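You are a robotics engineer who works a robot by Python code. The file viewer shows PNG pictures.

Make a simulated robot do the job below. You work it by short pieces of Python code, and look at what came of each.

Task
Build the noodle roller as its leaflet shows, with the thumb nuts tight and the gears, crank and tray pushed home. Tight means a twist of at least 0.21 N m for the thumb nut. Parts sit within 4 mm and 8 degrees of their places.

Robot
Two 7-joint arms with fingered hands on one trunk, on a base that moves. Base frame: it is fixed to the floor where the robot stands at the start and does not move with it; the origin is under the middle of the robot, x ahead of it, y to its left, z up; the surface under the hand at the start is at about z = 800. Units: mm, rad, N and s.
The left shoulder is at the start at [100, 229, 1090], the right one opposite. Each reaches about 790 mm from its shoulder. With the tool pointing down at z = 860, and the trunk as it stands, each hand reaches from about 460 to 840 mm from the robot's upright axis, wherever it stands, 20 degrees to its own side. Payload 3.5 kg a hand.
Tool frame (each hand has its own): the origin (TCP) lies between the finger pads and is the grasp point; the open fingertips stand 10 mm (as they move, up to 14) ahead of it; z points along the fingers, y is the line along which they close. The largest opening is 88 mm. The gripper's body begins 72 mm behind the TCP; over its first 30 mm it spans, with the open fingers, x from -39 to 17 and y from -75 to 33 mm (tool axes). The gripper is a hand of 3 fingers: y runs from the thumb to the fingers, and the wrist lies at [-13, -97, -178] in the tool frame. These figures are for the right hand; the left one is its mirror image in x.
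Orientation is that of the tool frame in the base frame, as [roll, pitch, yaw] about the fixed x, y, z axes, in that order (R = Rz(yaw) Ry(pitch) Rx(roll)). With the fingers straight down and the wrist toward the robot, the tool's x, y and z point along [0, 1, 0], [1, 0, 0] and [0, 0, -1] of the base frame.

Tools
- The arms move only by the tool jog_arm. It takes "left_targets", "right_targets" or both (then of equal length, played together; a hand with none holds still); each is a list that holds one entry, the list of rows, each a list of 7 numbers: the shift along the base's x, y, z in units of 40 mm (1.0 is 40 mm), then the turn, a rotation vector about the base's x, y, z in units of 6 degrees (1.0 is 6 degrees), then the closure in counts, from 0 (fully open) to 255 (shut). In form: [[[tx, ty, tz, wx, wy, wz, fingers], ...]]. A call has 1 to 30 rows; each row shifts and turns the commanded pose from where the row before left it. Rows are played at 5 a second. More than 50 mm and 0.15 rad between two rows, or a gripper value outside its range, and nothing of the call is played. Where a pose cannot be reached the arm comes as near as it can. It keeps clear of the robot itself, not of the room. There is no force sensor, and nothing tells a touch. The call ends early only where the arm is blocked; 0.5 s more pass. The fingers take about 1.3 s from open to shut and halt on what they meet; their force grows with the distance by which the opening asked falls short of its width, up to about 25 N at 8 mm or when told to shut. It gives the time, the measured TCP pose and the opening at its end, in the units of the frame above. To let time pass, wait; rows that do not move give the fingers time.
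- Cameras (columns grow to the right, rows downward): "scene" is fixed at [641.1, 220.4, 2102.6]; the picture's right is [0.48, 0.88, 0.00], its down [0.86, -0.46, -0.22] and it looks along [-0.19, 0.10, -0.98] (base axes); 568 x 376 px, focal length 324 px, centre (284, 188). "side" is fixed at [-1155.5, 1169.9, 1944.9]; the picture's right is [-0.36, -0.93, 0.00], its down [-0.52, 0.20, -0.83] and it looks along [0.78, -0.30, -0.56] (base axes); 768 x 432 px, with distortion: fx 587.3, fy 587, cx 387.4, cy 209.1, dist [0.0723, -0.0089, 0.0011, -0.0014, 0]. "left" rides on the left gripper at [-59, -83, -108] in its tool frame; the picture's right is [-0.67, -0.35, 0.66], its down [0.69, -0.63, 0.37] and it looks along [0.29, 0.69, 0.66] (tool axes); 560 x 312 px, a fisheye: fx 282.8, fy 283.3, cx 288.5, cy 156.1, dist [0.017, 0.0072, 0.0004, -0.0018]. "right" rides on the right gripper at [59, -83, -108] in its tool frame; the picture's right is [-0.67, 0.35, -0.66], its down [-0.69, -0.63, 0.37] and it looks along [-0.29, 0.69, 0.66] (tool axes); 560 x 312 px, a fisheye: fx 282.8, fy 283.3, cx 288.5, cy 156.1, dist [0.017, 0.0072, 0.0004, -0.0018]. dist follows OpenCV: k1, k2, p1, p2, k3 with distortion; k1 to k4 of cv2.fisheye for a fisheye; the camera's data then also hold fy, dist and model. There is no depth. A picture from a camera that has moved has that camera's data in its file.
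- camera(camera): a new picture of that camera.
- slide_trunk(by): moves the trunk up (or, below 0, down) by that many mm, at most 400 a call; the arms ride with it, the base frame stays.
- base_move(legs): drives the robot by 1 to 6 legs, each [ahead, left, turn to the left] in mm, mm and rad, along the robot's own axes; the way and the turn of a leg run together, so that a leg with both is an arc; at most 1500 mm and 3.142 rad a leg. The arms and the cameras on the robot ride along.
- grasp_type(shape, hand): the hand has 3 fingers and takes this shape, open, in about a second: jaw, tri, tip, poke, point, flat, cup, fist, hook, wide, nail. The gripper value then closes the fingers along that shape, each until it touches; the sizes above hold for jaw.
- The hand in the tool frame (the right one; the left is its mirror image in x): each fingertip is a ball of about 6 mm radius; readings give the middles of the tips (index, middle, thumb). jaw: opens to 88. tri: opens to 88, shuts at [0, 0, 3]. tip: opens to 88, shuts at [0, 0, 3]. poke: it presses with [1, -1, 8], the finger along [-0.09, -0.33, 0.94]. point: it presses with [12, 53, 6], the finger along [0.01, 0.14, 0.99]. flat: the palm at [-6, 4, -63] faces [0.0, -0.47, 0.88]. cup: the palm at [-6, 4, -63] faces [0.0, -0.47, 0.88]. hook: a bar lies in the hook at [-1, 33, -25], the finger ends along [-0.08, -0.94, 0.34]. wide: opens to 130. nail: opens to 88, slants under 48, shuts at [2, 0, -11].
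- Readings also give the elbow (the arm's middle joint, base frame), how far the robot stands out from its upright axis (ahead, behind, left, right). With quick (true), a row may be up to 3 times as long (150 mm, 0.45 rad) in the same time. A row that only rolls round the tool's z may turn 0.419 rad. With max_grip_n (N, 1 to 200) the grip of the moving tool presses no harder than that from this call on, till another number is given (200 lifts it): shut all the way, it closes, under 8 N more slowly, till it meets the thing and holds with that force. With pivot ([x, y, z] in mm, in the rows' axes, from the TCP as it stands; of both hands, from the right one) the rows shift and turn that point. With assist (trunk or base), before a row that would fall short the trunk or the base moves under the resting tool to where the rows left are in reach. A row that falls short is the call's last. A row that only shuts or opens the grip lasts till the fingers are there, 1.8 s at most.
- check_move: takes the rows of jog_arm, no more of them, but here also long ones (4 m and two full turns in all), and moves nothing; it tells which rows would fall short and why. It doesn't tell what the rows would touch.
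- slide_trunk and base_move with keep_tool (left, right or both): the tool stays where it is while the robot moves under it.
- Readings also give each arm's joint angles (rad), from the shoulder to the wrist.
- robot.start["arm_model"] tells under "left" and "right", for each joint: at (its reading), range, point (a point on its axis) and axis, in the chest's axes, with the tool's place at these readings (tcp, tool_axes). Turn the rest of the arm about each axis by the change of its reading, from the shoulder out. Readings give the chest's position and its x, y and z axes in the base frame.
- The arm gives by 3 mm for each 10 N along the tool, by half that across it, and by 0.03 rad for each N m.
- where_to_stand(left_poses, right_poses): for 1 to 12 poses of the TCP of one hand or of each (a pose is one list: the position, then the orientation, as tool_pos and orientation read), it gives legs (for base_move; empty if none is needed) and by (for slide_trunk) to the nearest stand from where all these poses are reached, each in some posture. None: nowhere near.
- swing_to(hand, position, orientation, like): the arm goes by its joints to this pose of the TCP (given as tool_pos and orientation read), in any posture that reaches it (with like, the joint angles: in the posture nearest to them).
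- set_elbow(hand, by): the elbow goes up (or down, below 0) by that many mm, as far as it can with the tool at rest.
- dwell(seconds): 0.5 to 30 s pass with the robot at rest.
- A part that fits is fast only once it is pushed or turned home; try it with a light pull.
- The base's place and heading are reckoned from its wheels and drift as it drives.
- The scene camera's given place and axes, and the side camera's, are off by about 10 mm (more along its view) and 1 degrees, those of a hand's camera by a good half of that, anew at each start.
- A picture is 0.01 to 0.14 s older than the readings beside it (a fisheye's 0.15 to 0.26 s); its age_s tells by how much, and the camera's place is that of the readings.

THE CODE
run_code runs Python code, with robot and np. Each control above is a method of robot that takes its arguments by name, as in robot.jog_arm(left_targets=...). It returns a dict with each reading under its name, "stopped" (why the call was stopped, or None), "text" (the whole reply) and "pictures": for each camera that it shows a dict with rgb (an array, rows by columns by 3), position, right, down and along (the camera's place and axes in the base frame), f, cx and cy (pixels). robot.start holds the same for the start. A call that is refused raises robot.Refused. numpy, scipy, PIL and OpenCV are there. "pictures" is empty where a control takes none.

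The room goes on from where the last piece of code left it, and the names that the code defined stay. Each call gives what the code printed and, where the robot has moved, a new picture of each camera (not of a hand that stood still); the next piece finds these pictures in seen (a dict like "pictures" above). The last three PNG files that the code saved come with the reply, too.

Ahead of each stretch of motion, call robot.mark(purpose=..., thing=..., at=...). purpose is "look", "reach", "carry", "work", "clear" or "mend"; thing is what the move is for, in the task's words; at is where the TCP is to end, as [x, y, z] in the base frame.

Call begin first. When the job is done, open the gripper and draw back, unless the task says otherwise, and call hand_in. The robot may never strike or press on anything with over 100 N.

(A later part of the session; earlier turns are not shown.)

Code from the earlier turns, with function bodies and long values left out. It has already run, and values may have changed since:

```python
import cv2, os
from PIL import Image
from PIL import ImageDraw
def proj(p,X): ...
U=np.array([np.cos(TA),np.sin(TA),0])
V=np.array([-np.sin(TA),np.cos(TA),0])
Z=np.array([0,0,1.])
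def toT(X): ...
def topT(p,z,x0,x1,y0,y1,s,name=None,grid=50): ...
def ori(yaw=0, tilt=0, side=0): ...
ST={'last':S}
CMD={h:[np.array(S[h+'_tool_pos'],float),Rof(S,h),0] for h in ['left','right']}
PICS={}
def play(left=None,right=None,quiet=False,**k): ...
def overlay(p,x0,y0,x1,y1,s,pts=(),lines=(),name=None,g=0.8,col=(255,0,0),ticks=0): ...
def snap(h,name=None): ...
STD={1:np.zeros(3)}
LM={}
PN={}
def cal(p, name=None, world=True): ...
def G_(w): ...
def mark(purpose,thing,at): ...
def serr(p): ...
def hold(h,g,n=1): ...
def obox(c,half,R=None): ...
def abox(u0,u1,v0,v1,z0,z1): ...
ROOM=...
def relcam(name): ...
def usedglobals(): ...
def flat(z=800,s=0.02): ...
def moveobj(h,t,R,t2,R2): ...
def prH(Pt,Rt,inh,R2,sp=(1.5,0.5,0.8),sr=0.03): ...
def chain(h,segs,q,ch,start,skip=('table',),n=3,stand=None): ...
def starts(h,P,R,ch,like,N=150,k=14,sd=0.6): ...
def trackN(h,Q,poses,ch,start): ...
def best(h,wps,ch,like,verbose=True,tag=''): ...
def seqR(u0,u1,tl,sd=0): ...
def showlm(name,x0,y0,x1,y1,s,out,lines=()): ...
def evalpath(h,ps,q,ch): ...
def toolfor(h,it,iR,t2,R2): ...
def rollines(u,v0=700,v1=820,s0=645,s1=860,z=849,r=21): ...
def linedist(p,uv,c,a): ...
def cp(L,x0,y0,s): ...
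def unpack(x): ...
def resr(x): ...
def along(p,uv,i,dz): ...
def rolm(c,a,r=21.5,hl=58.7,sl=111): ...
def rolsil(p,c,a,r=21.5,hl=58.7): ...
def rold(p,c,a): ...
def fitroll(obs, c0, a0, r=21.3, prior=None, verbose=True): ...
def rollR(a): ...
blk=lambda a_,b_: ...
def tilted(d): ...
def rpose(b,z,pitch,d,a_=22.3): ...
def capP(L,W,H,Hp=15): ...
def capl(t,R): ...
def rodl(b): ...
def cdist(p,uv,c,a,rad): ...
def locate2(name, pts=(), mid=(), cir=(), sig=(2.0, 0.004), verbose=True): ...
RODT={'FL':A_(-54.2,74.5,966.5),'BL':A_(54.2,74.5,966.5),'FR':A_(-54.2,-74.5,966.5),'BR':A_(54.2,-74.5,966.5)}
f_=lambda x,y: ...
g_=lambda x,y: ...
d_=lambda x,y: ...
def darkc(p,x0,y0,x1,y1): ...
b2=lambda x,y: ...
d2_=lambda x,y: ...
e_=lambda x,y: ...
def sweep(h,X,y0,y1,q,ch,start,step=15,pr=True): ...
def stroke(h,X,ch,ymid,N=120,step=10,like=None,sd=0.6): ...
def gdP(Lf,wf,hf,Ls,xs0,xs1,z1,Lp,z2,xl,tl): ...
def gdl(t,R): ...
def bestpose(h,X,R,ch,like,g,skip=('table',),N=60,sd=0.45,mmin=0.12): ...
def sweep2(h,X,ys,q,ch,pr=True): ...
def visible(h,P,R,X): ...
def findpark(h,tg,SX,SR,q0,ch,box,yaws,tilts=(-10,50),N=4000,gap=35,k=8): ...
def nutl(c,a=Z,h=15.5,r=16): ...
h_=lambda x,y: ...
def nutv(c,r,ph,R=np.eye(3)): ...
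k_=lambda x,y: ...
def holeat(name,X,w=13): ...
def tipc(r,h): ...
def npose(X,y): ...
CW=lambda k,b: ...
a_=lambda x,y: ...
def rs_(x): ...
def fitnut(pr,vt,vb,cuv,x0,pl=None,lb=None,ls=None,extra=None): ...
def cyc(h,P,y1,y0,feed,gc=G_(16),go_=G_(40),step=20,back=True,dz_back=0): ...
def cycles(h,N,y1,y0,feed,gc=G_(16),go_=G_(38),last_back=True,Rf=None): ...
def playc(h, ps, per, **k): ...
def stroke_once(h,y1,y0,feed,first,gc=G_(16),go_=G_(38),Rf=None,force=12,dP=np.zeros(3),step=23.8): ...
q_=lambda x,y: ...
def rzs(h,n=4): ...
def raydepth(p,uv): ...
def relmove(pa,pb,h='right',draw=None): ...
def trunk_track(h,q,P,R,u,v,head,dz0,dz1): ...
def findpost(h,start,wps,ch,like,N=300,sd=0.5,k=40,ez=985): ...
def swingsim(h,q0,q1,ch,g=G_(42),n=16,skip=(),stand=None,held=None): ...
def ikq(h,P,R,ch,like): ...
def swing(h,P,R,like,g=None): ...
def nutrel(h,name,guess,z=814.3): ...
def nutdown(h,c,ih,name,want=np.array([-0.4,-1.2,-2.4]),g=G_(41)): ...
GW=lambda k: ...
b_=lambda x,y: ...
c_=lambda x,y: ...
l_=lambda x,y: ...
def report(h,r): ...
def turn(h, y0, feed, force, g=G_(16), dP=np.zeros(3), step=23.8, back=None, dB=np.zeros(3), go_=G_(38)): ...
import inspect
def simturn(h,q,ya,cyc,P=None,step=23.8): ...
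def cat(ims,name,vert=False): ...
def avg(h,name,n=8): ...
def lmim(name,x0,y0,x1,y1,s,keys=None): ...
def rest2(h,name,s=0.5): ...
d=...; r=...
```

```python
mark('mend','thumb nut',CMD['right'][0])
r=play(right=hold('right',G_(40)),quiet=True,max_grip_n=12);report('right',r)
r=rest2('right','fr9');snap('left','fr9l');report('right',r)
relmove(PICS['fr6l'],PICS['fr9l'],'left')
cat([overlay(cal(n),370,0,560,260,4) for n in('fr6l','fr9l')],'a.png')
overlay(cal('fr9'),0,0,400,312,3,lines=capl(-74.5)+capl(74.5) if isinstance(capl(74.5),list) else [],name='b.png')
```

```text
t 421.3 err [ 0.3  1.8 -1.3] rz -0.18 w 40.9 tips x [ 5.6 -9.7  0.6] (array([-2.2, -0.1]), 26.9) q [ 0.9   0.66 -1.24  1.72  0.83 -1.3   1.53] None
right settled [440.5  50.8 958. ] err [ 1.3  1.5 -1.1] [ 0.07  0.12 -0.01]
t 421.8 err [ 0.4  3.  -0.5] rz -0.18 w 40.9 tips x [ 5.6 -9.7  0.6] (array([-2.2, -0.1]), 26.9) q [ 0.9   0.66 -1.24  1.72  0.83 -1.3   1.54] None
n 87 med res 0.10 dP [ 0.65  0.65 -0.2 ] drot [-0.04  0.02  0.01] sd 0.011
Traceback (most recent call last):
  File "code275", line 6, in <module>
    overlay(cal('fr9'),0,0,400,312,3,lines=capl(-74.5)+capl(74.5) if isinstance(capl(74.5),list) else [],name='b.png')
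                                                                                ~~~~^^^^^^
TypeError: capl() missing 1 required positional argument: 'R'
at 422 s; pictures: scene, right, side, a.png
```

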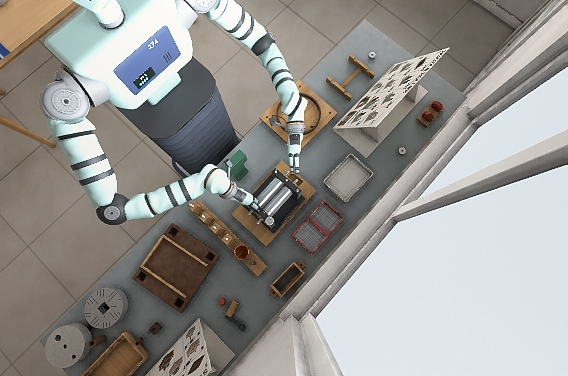

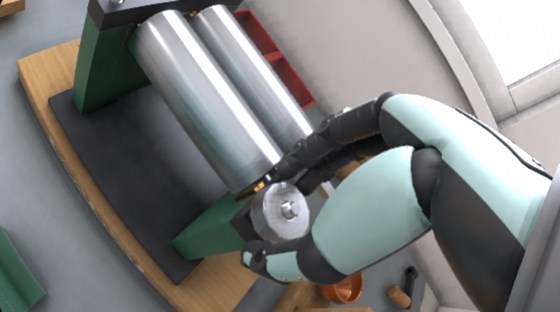

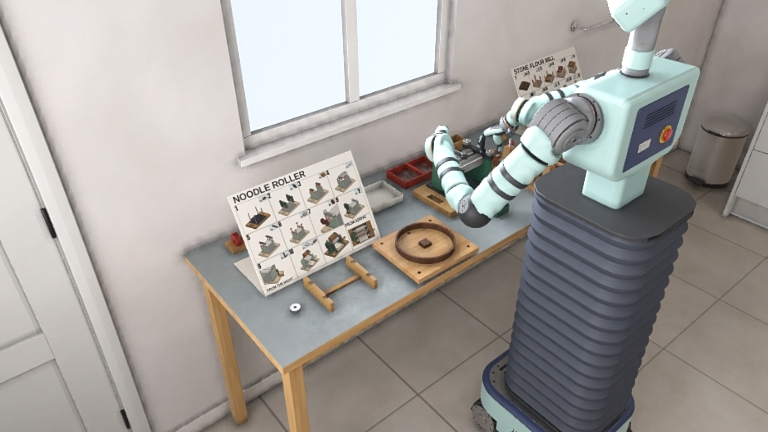

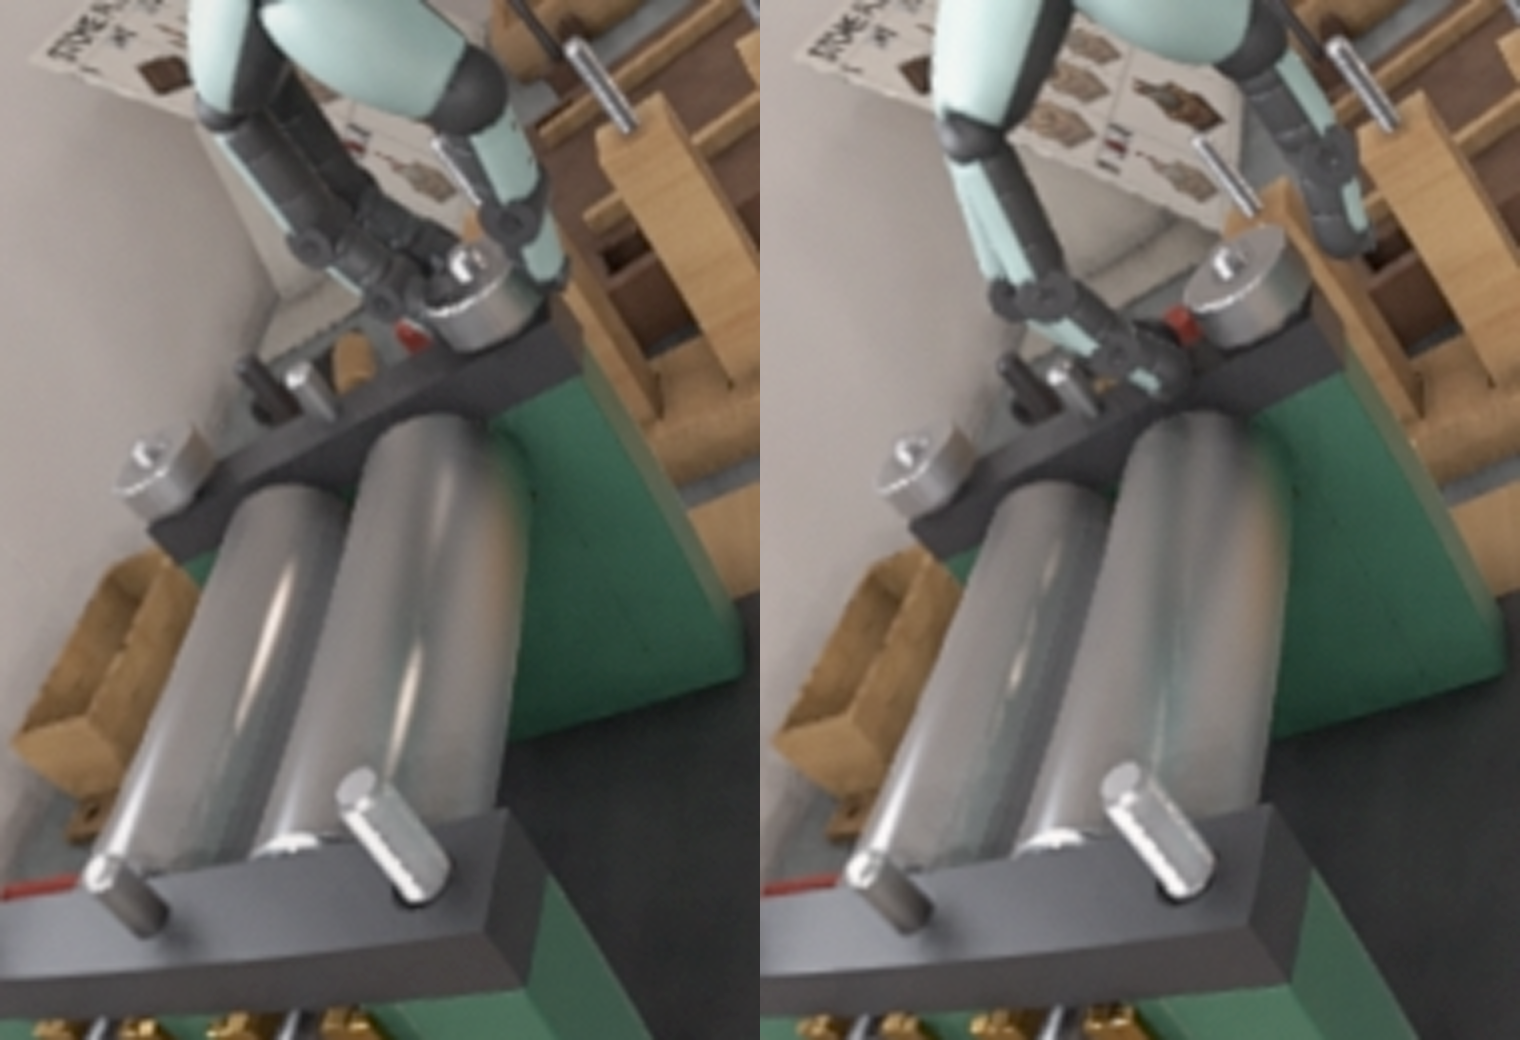

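```python
def topview(name,c,half=20,s=12,z=None):
    p=cal(name);n=int(2*half*s)
    g=(np.arange(n)-(n-1)/2)/s
    X=c+(-g[:,None,None])*U+(-g[None,:,None])*V
    uv=proj(p,X.reshape(-1,3)).reshape(n,n,2).astype(np.float32)
    im=cv2.remap(p['rgb'],uv[...,0],uv[...,1],cv2.INTER_CUBIC);im=Image.fromarray(im);d=ImageDraw.Draw(im,'RGBA');d.text((3,3),name,fill=(255,255,0))
    for k in range(0,360,30):
        a=np.radians(k);e=np.array([-np.sin(a),-np.cos(a)]);d.line([tuple(n/2+e*s*16.5),tuple(n/2+e*s*19)],fill=(255,0,0,200))
    return im
cF=RODT['FR']*[1,1,0]+Z*961.2
cat([topview(n,cF,s=10) for n in('fr4','fr5','fr6','fr6b')],'a.png')
cat([topview(n,cF,s=12) for n in('fr7','fr8','fr9')],'b.png')
```

```text
at 422 s; pictures: a.png, b.png
```

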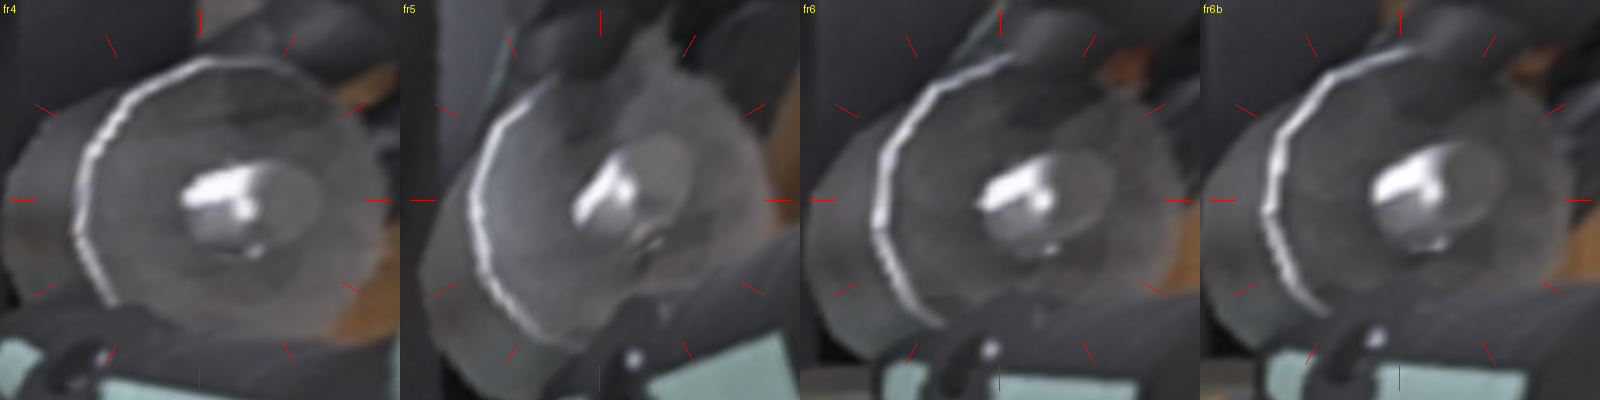

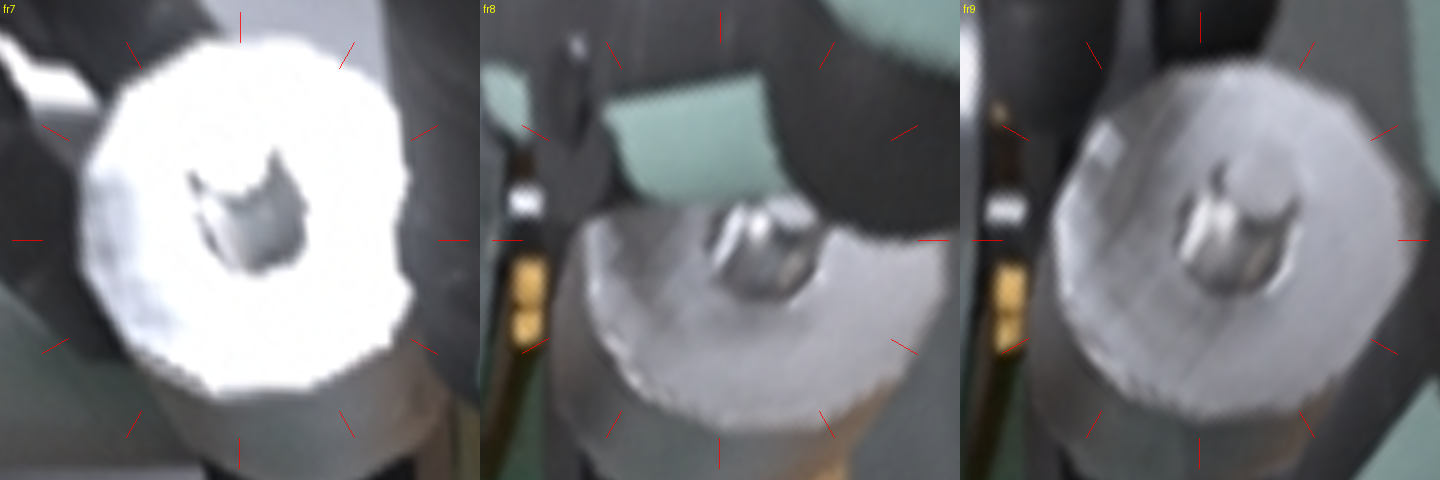

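```python
avg('right','fr9',10)
def stretch(im,lo=2,hi=98):
    a=np.array(im).astype(float);l,h=np.percentile(a,[lo,hi]);return Image.fromarray(np.clip((a-l)/(h-l)*255,0,255).astype(np.uint8))
cat([stretch(topview('fr9',cF+V*-2.7,s=20)),stretch(overlay(cal('fr9'),245,175,320,250,10,ticks=10))],'a.png')
```

```text
at 422 s; pictures: a.png
```

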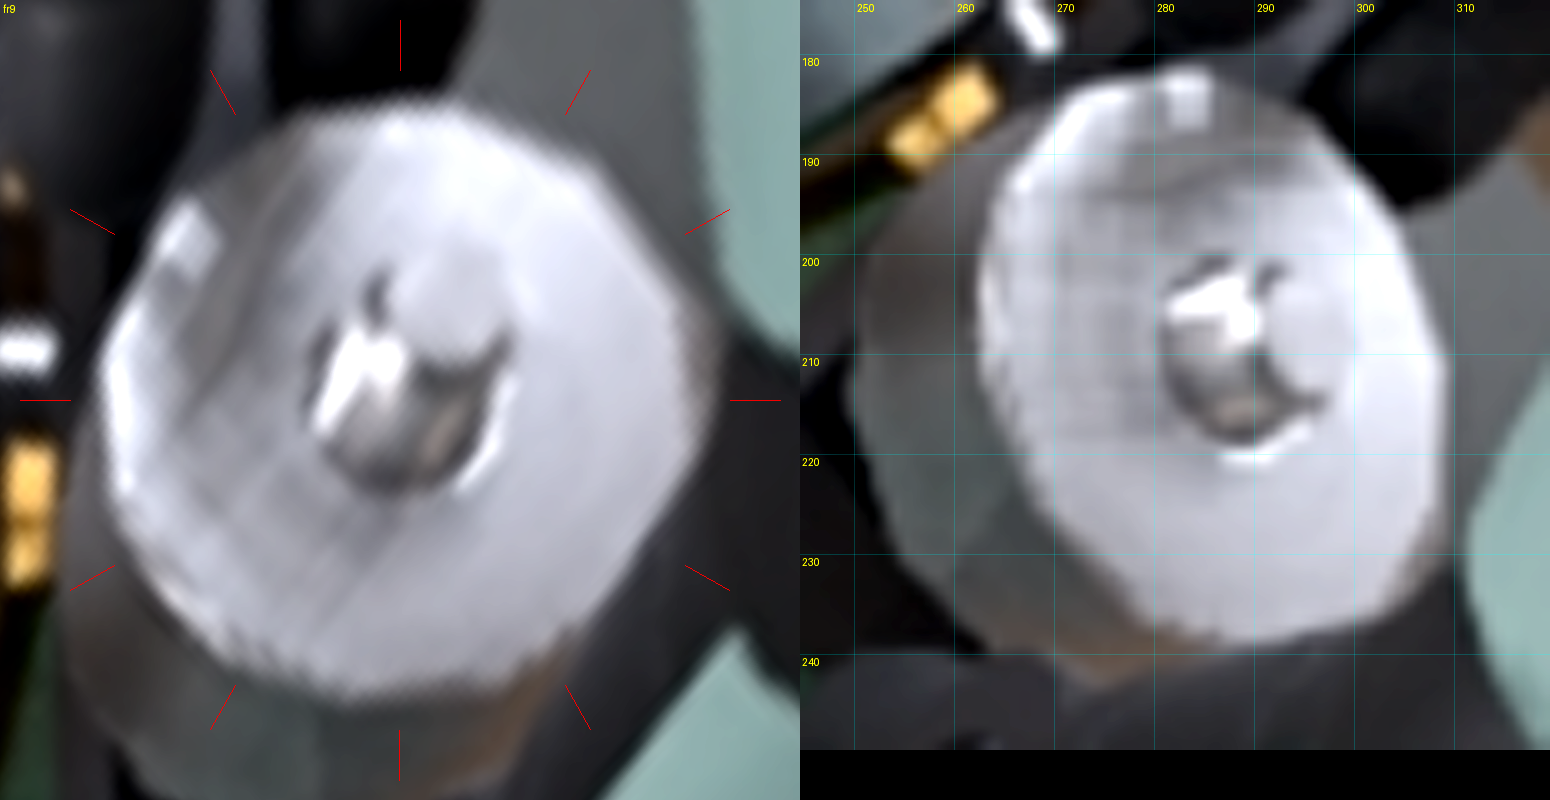

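```python
mark('work','thumb nut',CMD['right'][0])
P=CMD['right'][0];ps=[(P,ori(13),G_(12))]+[(P,ori(y),G_(12)) for y in (8,3,-2,-6,-9,-11,-12)]
r=play(right=ps,quiet=True,max_grip_n=18);ST['yaw']=-12;print(report('right',r),r['right_fingertips'])
snap('right','fr10');avg('right','fr10',6);snap('left','fr10l')
cat([stretch(topview('fr10',cF+V*-2.7,s=20)),stretch(overlay(cal('fr10'),245,165,320,240,10,ticks=10))],'a.png')
```

```text
t 424.5 err [ 1.1  3.2 -0.7] rz 0.13 w 16.1 tips x [  5.7 -10.2  -3.5] (array([-5.5,  0.1]), 15.2) q [ 0.86  0.52 -1.16  1.68  0.87 -1.75  2.03] None
3.2500000000000004 [[5.7, 10.5, 2.7], [-10.2, 14.6, 2.8], [-3.5, -15.0, 2.4]]
at 424 s; pictures: scene, right, side, a.png
```

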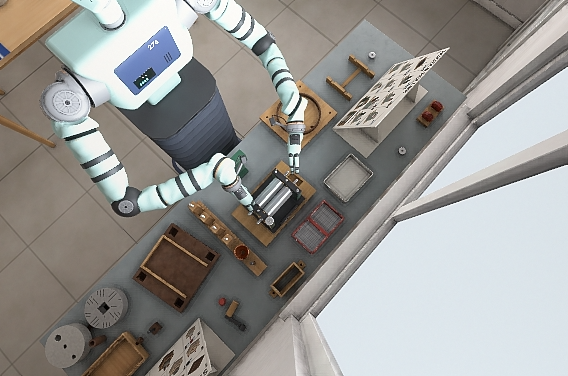

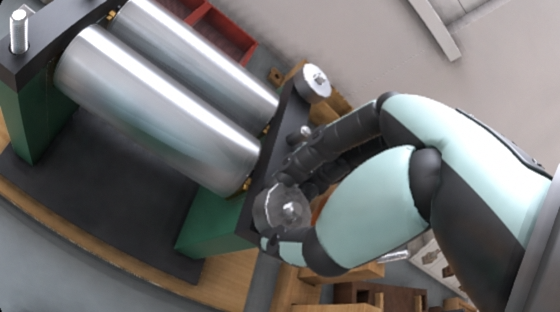

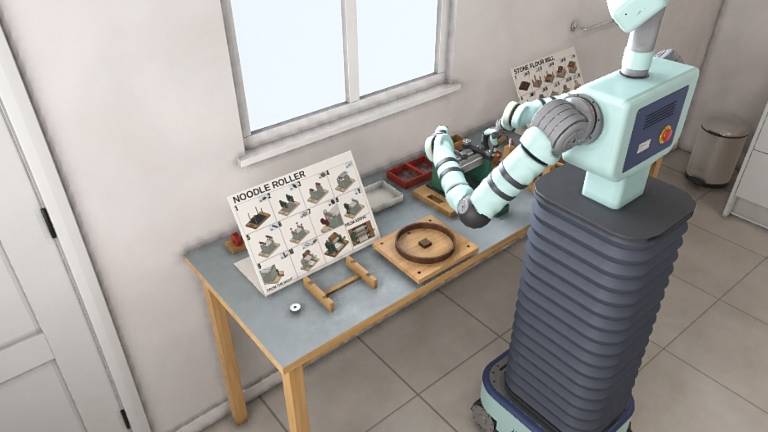

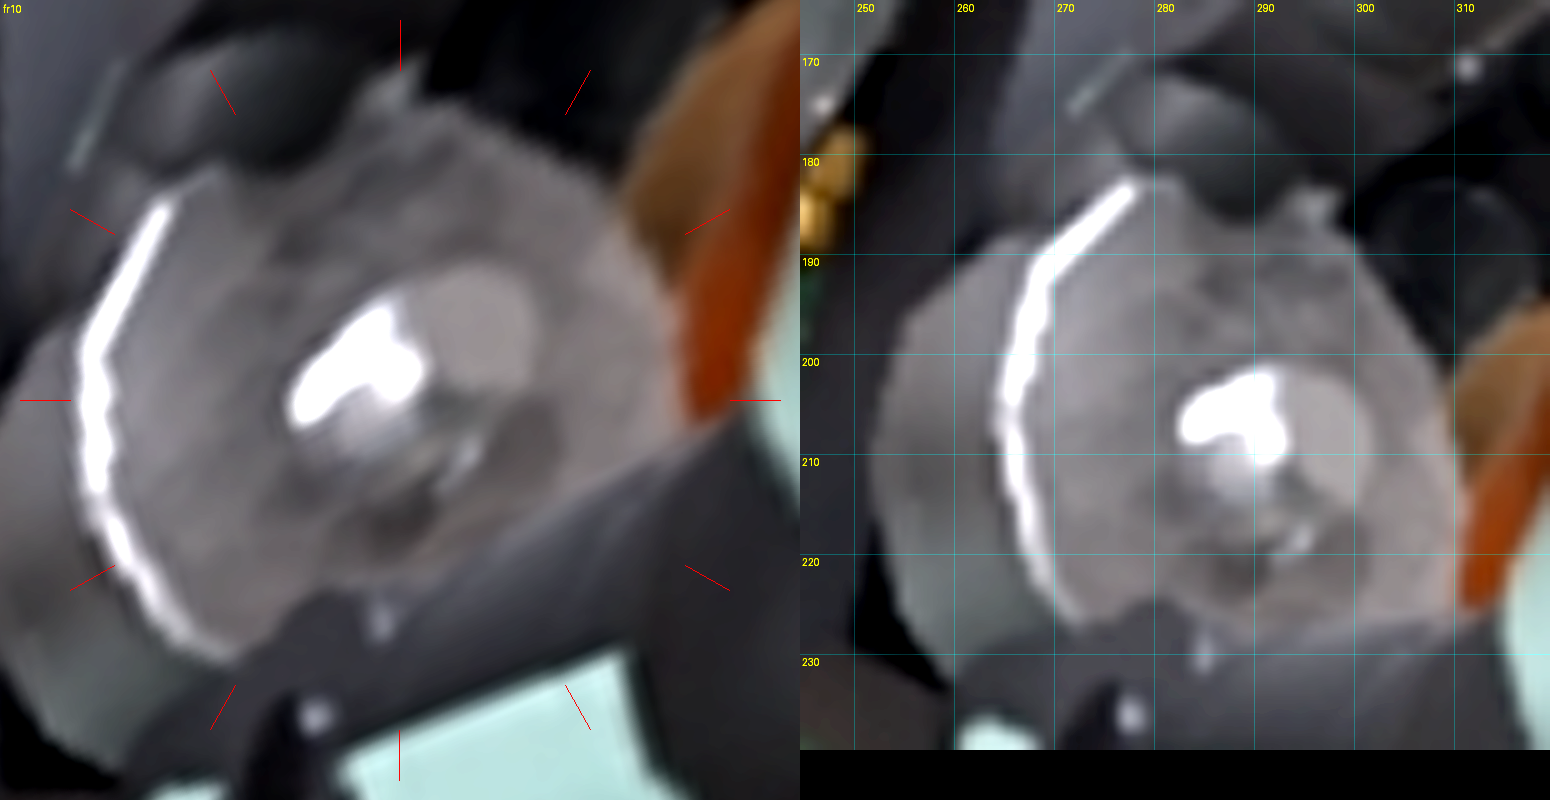

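```python
r=play(right=hold('right',G_(40)),quiet=True,max_grip_n=12);report('right',r)
snap('right','fr11');avg('right','fr11',6)
relmove(PICS['fr11'],PICS['fr10'])
for n in('fr10','fr11'): serr(PICS[n])
cat([stretch(topview('fr11',cF+V*-2.7,s=20)),stretch(overlay(cal('fr11'),245,165,320,240,10,ticks=10))],'a.png')
```

```text
t 426.6 err [ 0.3  0.4 -0.9] rz -0.10 w 39.6 tips x [ 5.  -9.6 -1. ] (array([-2.3,  0.5]), 26.7) q [ 0.85  0.52 -1.16  1.68  0.87 -1.75  2.04] None
n 81 med res 0.14 dP [ 0.94  3.46 -0.14] drot [ 0.08 -0.03  0.4 ] sd 0.012
right settled [440.2  52.9 958.8] err [ 1.   3.6 -0.3] [-0.09  0.11  0.11]
right settled [439.3  48.2 958.6] err [ 0.1 -1.1 -0.4] [-0.18  0.09 -0.18]
at 427 s; pictures: scene, right, side, a.png
```

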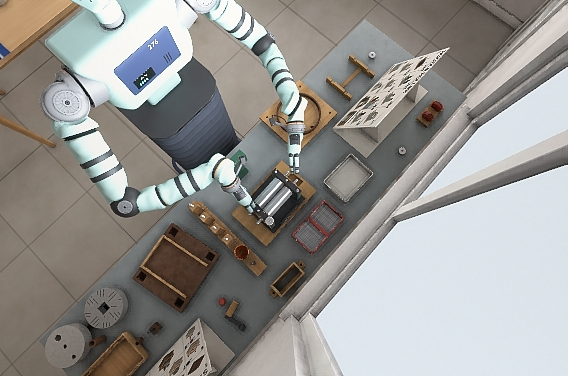

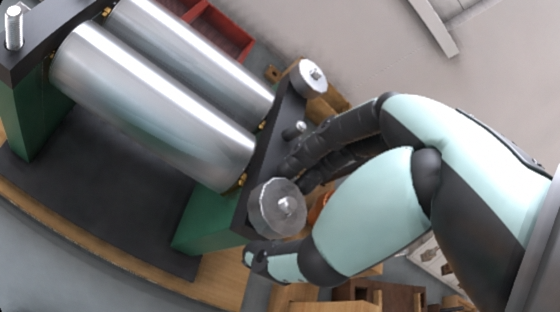

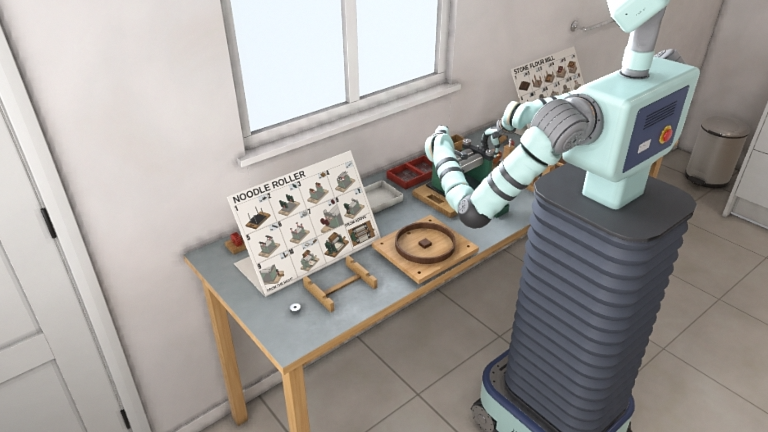

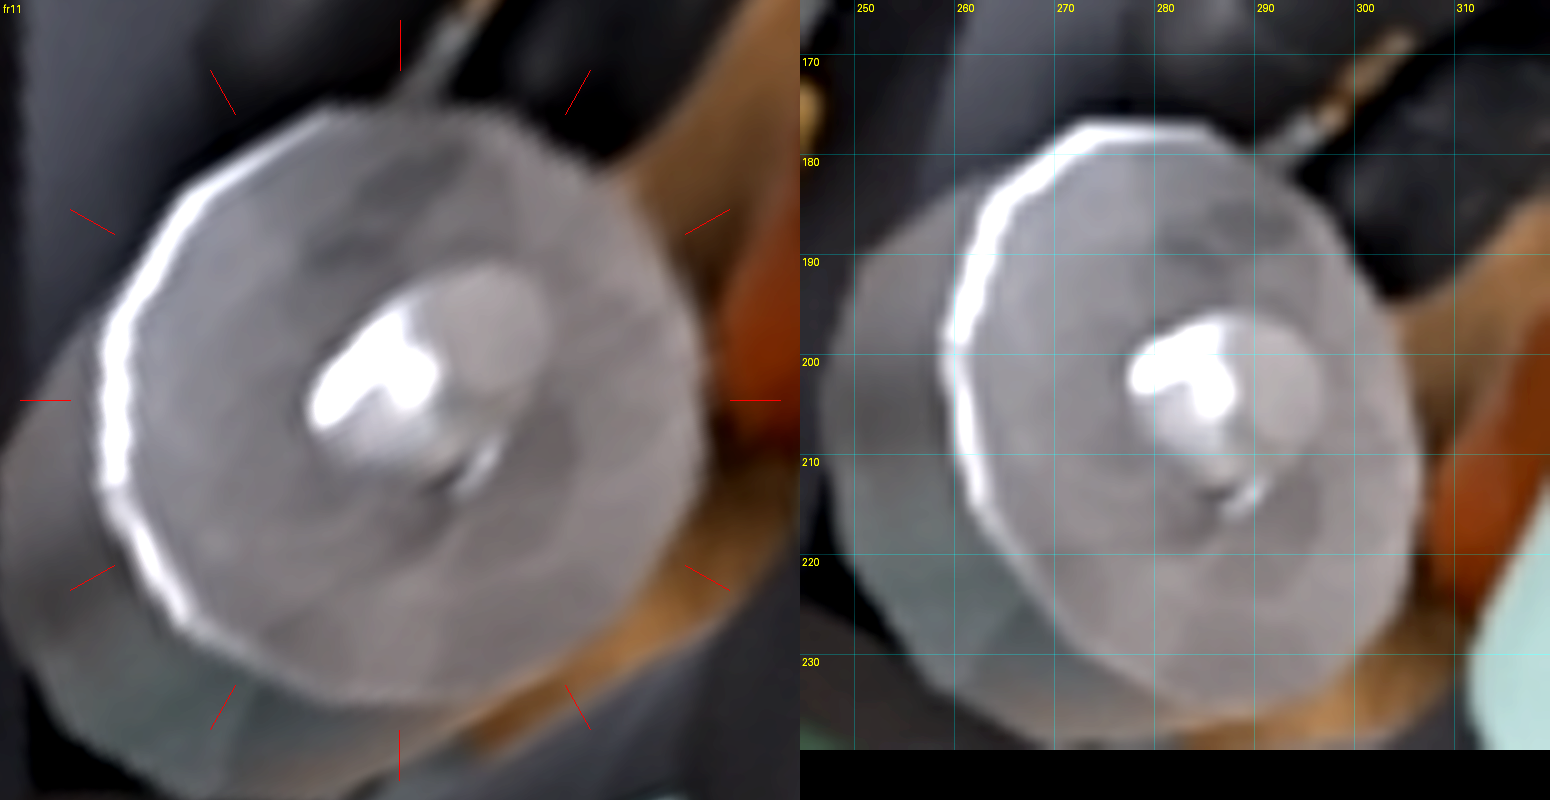

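```python
P=CMD['right'][0].copy();go_=G_(40)
ps=[(P-Z*0.5,ori(6),go_),(P-Z*1.0,ori(24),go_),(P-Z*1.5,ori(24),255)]
ps=[(P-Z*0.5,ori(6),go_),(P-Z*1.0,ori(24),go_),(P-Z*1.0,ori(24),255)]+[(P-Z*1.0,ori(y),255) for y in(16,8,0,-7,-12)]
r=play(right=ps,quiet=True,max_grip_n=200);ST['yaw']=-12;print(report('right',r),r['right_fingertips'])
snap('right','fr12');snap('left','fr12l')
r=play(right=hold('right',G_(40)),quiet=True,max_grip_n=12);report('right',r)
snap('right','fr13');avg('right','fr13',6)
relmove(PICS['fr13'],PICS['fr12']);relmove(PICS['fr13'],PICS['fr11'])
for n in('fr12','fr13'): serr(PICS[n])
cat([stretch(topview(n,cF+V*-2.7,s=20)) for n in('fr12','fr13')],'a.png')
```

```text
t 429.8 err [ 1.9 -2.6 -1.2] rz 0.19 w 6.4 tips x [  6.7  -9.6 -11.9] (array([-0.7, -0.9]), 11.2) q [ 0.85  0.53 -1.16  1.69  0.86 -1.75  2.03] None
12.450000000000001 [[6.7, 7.6, 2.7], [-9.6, 6.0, 1.5], [-11.9, -1.8, -3.2]]
t 432.0 err [ 0.8 -0.6  0.5] rz -0.10 w 41.1 tips x [ 5.1 -8.3  1. ] (array([ 0.5, -0.1]), 26.5) q [ 0.85  0.53 -1.16  1.68  0.87 -1.75  2.03] None
n 78 med res 0.14 dP [-0.17 -2.04 -0.54] drot [0.2  0.05 0.57] sd 0.013
n 91 med res 0.10 dP [-0.47  0.59  0.46] drot [ 0.01  0.19 -0.09] sd 0.008
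right settled [440.8  45.4 957.7] err [ 1.6 -3.9 -0.3] [-0.21 -0.3   0.1 ]
right settled [440.1  49.4 958.9] err [0.9 0.1 0.8] [-0.15 -0.09 -0.12]
at 432 s; pictures: scene, side, a.png
```

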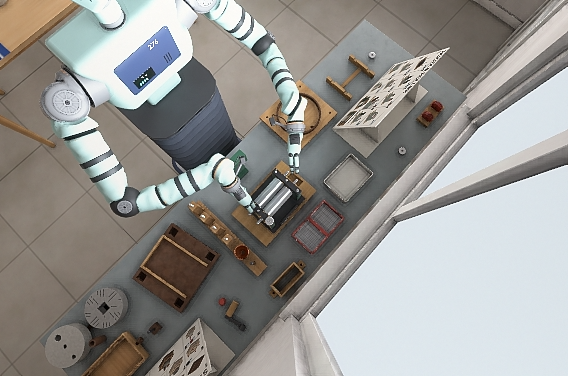

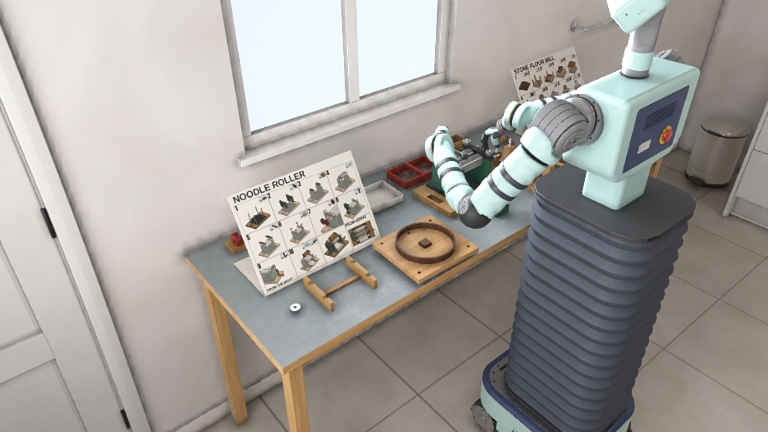

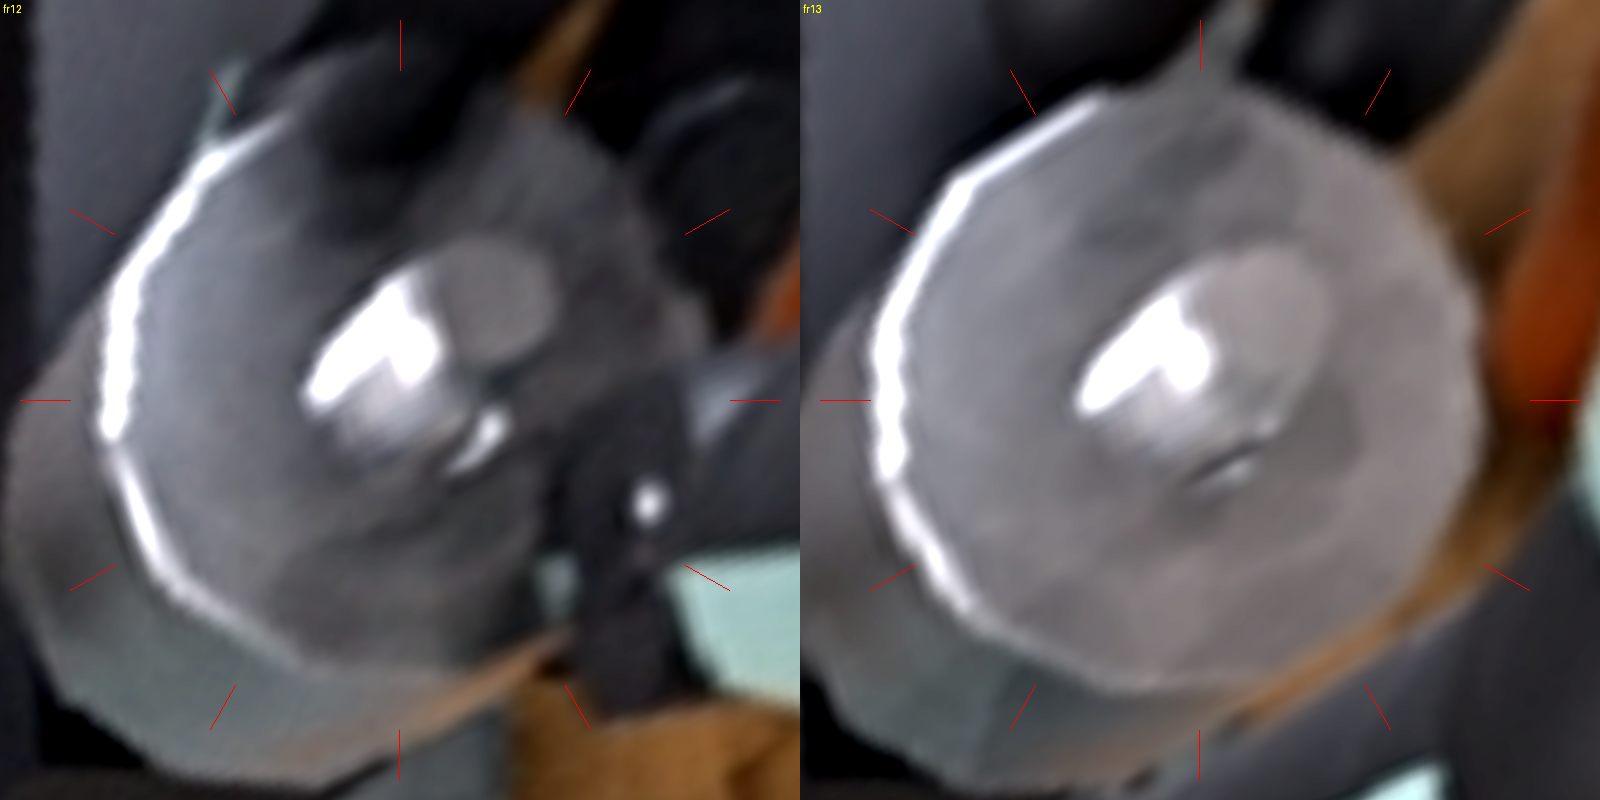

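```python
cB=RODT['BR']*[1,1,0]+Z*961.2
for n in('n1r','n1s2'): PN.setdefault(n,PN['n1s1'])
cat([stretch(topview(n,cB,s=13)) for n in('n1r','n1s1','n1s2')],'a.png')
print(ROOM['nutBR']);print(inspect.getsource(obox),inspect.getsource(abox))
print(list(ROOM.keys()))
```

```text
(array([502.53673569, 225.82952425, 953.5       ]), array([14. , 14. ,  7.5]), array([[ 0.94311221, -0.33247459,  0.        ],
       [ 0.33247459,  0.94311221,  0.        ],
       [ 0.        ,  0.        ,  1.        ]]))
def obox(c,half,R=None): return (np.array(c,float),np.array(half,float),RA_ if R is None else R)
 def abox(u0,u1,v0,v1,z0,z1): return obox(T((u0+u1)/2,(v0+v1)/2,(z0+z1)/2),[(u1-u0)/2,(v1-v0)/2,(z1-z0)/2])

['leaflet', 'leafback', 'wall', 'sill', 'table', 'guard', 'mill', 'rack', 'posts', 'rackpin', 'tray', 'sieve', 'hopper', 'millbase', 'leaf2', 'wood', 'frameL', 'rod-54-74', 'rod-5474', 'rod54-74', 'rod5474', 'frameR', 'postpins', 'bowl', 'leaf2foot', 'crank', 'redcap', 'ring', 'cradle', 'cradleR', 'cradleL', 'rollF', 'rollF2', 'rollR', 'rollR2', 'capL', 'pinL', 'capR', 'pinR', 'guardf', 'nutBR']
at 432 s; pictures: a.png
```

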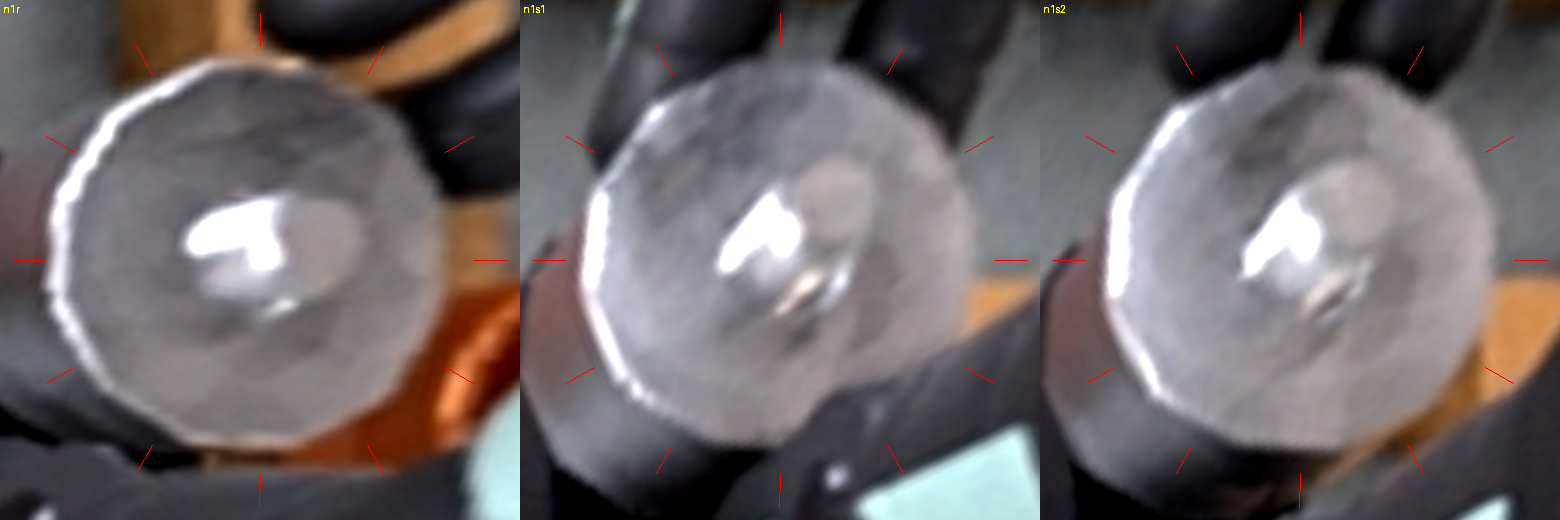

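```python
ROOM['nutFR']=obox(RODT['FR']*[1,1,0]+Z*953.5,[14,14,7.5])
print(STD)
```

```text
{1: array([0., 0., 0.]), 0: array([ 0.9351392 , -1.48052233, -0.00833048]), 2: array([ 0.09260158, -0.14234266, -0.000558  ]), 3: array([ 0.09260158, -0.14234266, -0.000558  ])}
at 432 s; pictures: none, as the robot has not moved
```

```python
for k,(c,h,R) in ROOM.items(): print(k,toT(c).round(0),h.round(0))
print(robot.start['text'][:1500])
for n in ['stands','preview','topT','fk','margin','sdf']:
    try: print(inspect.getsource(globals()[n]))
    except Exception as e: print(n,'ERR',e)
print([k for k in PICS if not k.startswith(('n1','n2','fr'))])
```

```text
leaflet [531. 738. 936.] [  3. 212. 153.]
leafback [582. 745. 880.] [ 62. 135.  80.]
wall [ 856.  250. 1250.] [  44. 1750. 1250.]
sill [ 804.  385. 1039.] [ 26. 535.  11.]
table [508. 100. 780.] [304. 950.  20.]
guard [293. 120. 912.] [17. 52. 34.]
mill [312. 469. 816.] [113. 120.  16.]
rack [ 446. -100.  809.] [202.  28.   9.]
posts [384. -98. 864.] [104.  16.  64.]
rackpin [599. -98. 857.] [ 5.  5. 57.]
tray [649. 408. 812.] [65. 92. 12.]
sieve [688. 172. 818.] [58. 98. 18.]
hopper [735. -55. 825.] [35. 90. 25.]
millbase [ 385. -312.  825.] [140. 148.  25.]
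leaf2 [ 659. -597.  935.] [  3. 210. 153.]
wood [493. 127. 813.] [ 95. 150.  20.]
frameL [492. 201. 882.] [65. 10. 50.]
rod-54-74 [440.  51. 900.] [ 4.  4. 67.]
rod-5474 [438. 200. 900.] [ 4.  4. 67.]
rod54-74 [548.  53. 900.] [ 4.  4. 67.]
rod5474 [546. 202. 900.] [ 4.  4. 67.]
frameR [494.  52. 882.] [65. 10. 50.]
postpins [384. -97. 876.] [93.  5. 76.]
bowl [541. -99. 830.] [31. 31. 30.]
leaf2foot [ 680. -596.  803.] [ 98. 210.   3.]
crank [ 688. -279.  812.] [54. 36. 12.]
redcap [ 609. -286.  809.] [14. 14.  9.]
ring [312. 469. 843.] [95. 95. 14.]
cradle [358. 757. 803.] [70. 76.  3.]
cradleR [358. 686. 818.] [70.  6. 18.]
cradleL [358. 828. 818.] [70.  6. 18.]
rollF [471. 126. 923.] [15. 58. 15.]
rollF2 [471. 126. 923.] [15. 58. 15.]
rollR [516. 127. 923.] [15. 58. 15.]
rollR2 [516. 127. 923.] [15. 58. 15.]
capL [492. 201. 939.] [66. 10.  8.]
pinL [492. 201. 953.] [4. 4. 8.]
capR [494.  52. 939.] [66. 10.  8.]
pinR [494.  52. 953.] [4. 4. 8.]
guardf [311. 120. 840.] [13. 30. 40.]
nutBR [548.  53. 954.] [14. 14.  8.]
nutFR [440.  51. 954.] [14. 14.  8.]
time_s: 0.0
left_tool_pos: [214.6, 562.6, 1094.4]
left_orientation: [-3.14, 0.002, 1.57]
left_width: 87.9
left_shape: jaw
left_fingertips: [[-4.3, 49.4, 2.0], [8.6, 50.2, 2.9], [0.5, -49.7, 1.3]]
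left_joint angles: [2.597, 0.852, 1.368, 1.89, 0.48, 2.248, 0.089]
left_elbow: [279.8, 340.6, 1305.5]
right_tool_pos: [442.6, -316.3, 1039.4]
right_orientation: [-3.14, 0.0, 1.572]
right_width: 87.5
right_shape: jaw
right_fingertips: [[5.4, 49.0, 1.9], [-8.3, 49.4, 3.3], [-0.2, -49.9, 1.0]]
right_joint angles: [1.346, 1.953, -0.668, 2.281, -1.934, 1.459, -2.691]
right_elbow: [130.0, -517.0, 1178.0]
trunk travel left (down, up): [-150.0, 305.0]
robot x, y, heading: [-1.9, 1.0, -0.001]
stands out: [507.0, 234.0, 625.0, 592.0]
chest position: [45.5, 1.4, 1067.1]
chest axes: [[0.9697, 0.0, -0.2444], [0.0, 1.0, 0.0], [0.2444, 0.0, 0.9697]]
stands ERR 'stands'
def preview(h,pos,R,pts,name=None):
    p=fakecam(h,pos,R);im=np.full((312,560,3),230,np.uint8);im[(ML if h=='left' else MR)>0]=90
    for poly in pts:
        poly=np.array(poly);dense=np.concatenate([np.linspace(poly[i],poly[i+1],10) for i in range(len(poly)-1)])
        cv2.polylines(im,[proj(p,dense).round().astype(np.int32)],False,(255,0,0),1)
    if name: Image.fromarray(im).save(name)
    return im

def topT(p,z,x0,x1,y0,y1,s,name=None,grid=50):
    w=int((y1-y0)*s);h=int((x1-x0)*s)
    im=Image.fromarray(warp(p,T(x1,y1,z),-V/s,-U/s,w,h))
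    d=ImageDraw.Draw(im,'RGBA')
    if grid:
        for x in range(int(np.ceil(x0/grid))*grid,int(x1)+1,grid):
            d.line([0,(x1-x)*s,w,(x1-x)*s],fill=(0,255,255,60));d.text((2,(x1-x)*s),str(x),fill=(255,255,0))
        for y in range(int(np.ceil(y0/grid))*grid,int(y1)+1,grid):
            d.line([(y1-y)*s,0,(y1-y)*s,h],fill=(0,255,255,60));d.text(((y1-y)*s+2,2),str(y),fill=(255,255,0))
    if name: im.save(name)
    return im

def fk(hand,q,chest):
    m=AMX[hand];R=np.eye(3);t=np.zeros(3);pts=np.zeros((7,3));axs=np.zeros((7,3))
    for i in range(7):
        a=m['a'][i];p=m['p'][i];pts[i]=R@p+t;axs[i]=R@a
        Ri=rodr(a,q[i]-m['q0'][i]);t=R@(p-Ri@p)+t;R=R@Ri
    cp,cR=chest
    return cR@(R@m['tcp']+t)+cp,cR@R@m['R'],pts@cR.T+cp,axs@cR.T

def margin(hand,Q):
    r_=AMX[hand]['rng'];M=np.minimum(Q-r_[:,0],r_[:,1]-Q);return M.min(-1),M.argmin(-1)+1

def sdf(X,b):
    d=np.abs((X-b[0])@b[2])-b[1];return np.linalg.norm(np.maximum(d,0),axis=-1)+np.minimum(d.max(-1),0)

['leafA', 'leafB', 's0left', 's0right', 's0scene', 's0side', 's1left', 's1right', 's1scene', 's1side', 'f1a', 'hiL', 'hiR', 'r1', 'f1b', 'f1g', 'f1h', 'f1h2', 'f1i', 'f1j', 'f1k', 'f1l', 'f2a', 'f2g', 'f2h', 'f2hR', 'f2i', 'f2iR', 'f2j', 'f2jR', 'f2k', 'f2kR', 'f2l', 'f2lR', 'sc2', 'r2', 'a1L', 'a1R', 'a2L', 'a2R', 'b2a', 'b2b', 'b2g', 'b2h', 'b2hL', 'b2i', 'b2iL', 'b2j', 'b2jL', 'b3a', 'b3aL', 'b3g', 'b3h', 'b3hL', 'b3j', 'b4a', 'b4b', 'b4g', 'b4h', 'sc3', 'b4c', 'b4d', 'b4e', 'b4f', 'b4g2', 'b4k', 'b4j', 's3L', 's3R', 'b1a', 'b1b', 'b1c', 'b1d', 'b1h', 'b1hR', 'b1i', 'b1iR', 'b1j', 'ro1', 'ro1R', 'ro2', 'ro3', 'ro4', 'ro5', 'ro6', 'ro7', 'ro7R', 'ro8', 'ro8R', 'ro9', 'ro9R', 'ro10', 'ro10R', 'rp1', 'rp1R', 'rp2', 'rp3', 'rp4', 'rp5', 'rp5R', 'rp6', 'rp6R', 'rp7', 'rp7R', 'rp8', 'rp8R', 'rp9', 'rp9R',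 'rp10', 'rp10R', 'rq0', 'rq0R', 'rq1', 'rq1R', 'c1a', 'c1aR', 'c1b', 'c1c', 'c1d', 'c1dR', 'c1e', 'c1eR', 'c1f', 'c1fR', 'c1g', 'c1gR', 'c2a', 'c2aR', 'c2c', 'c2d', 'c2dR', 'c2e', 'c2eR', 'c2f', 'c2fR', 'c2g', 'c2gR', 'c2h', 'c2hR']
at 432 s; pictures: none, as the robot has not moved
```

```python
snap('scene','sc5');avg('scene','sc5',6);snap('side','sd5');avg('side','sd5',6)
topT(cal('sc5'),810,150,900,400,1200,1.3,name='a.png')
overlay(cal('sd5'),150,130,450,380,5,name='b.png')
topT(cal('sd5'),0,-700,1100,0,2200,0.5,name='c.png',grid=100)
```

```text
at 432 s; pictures: a.png, b.png, c.png
```

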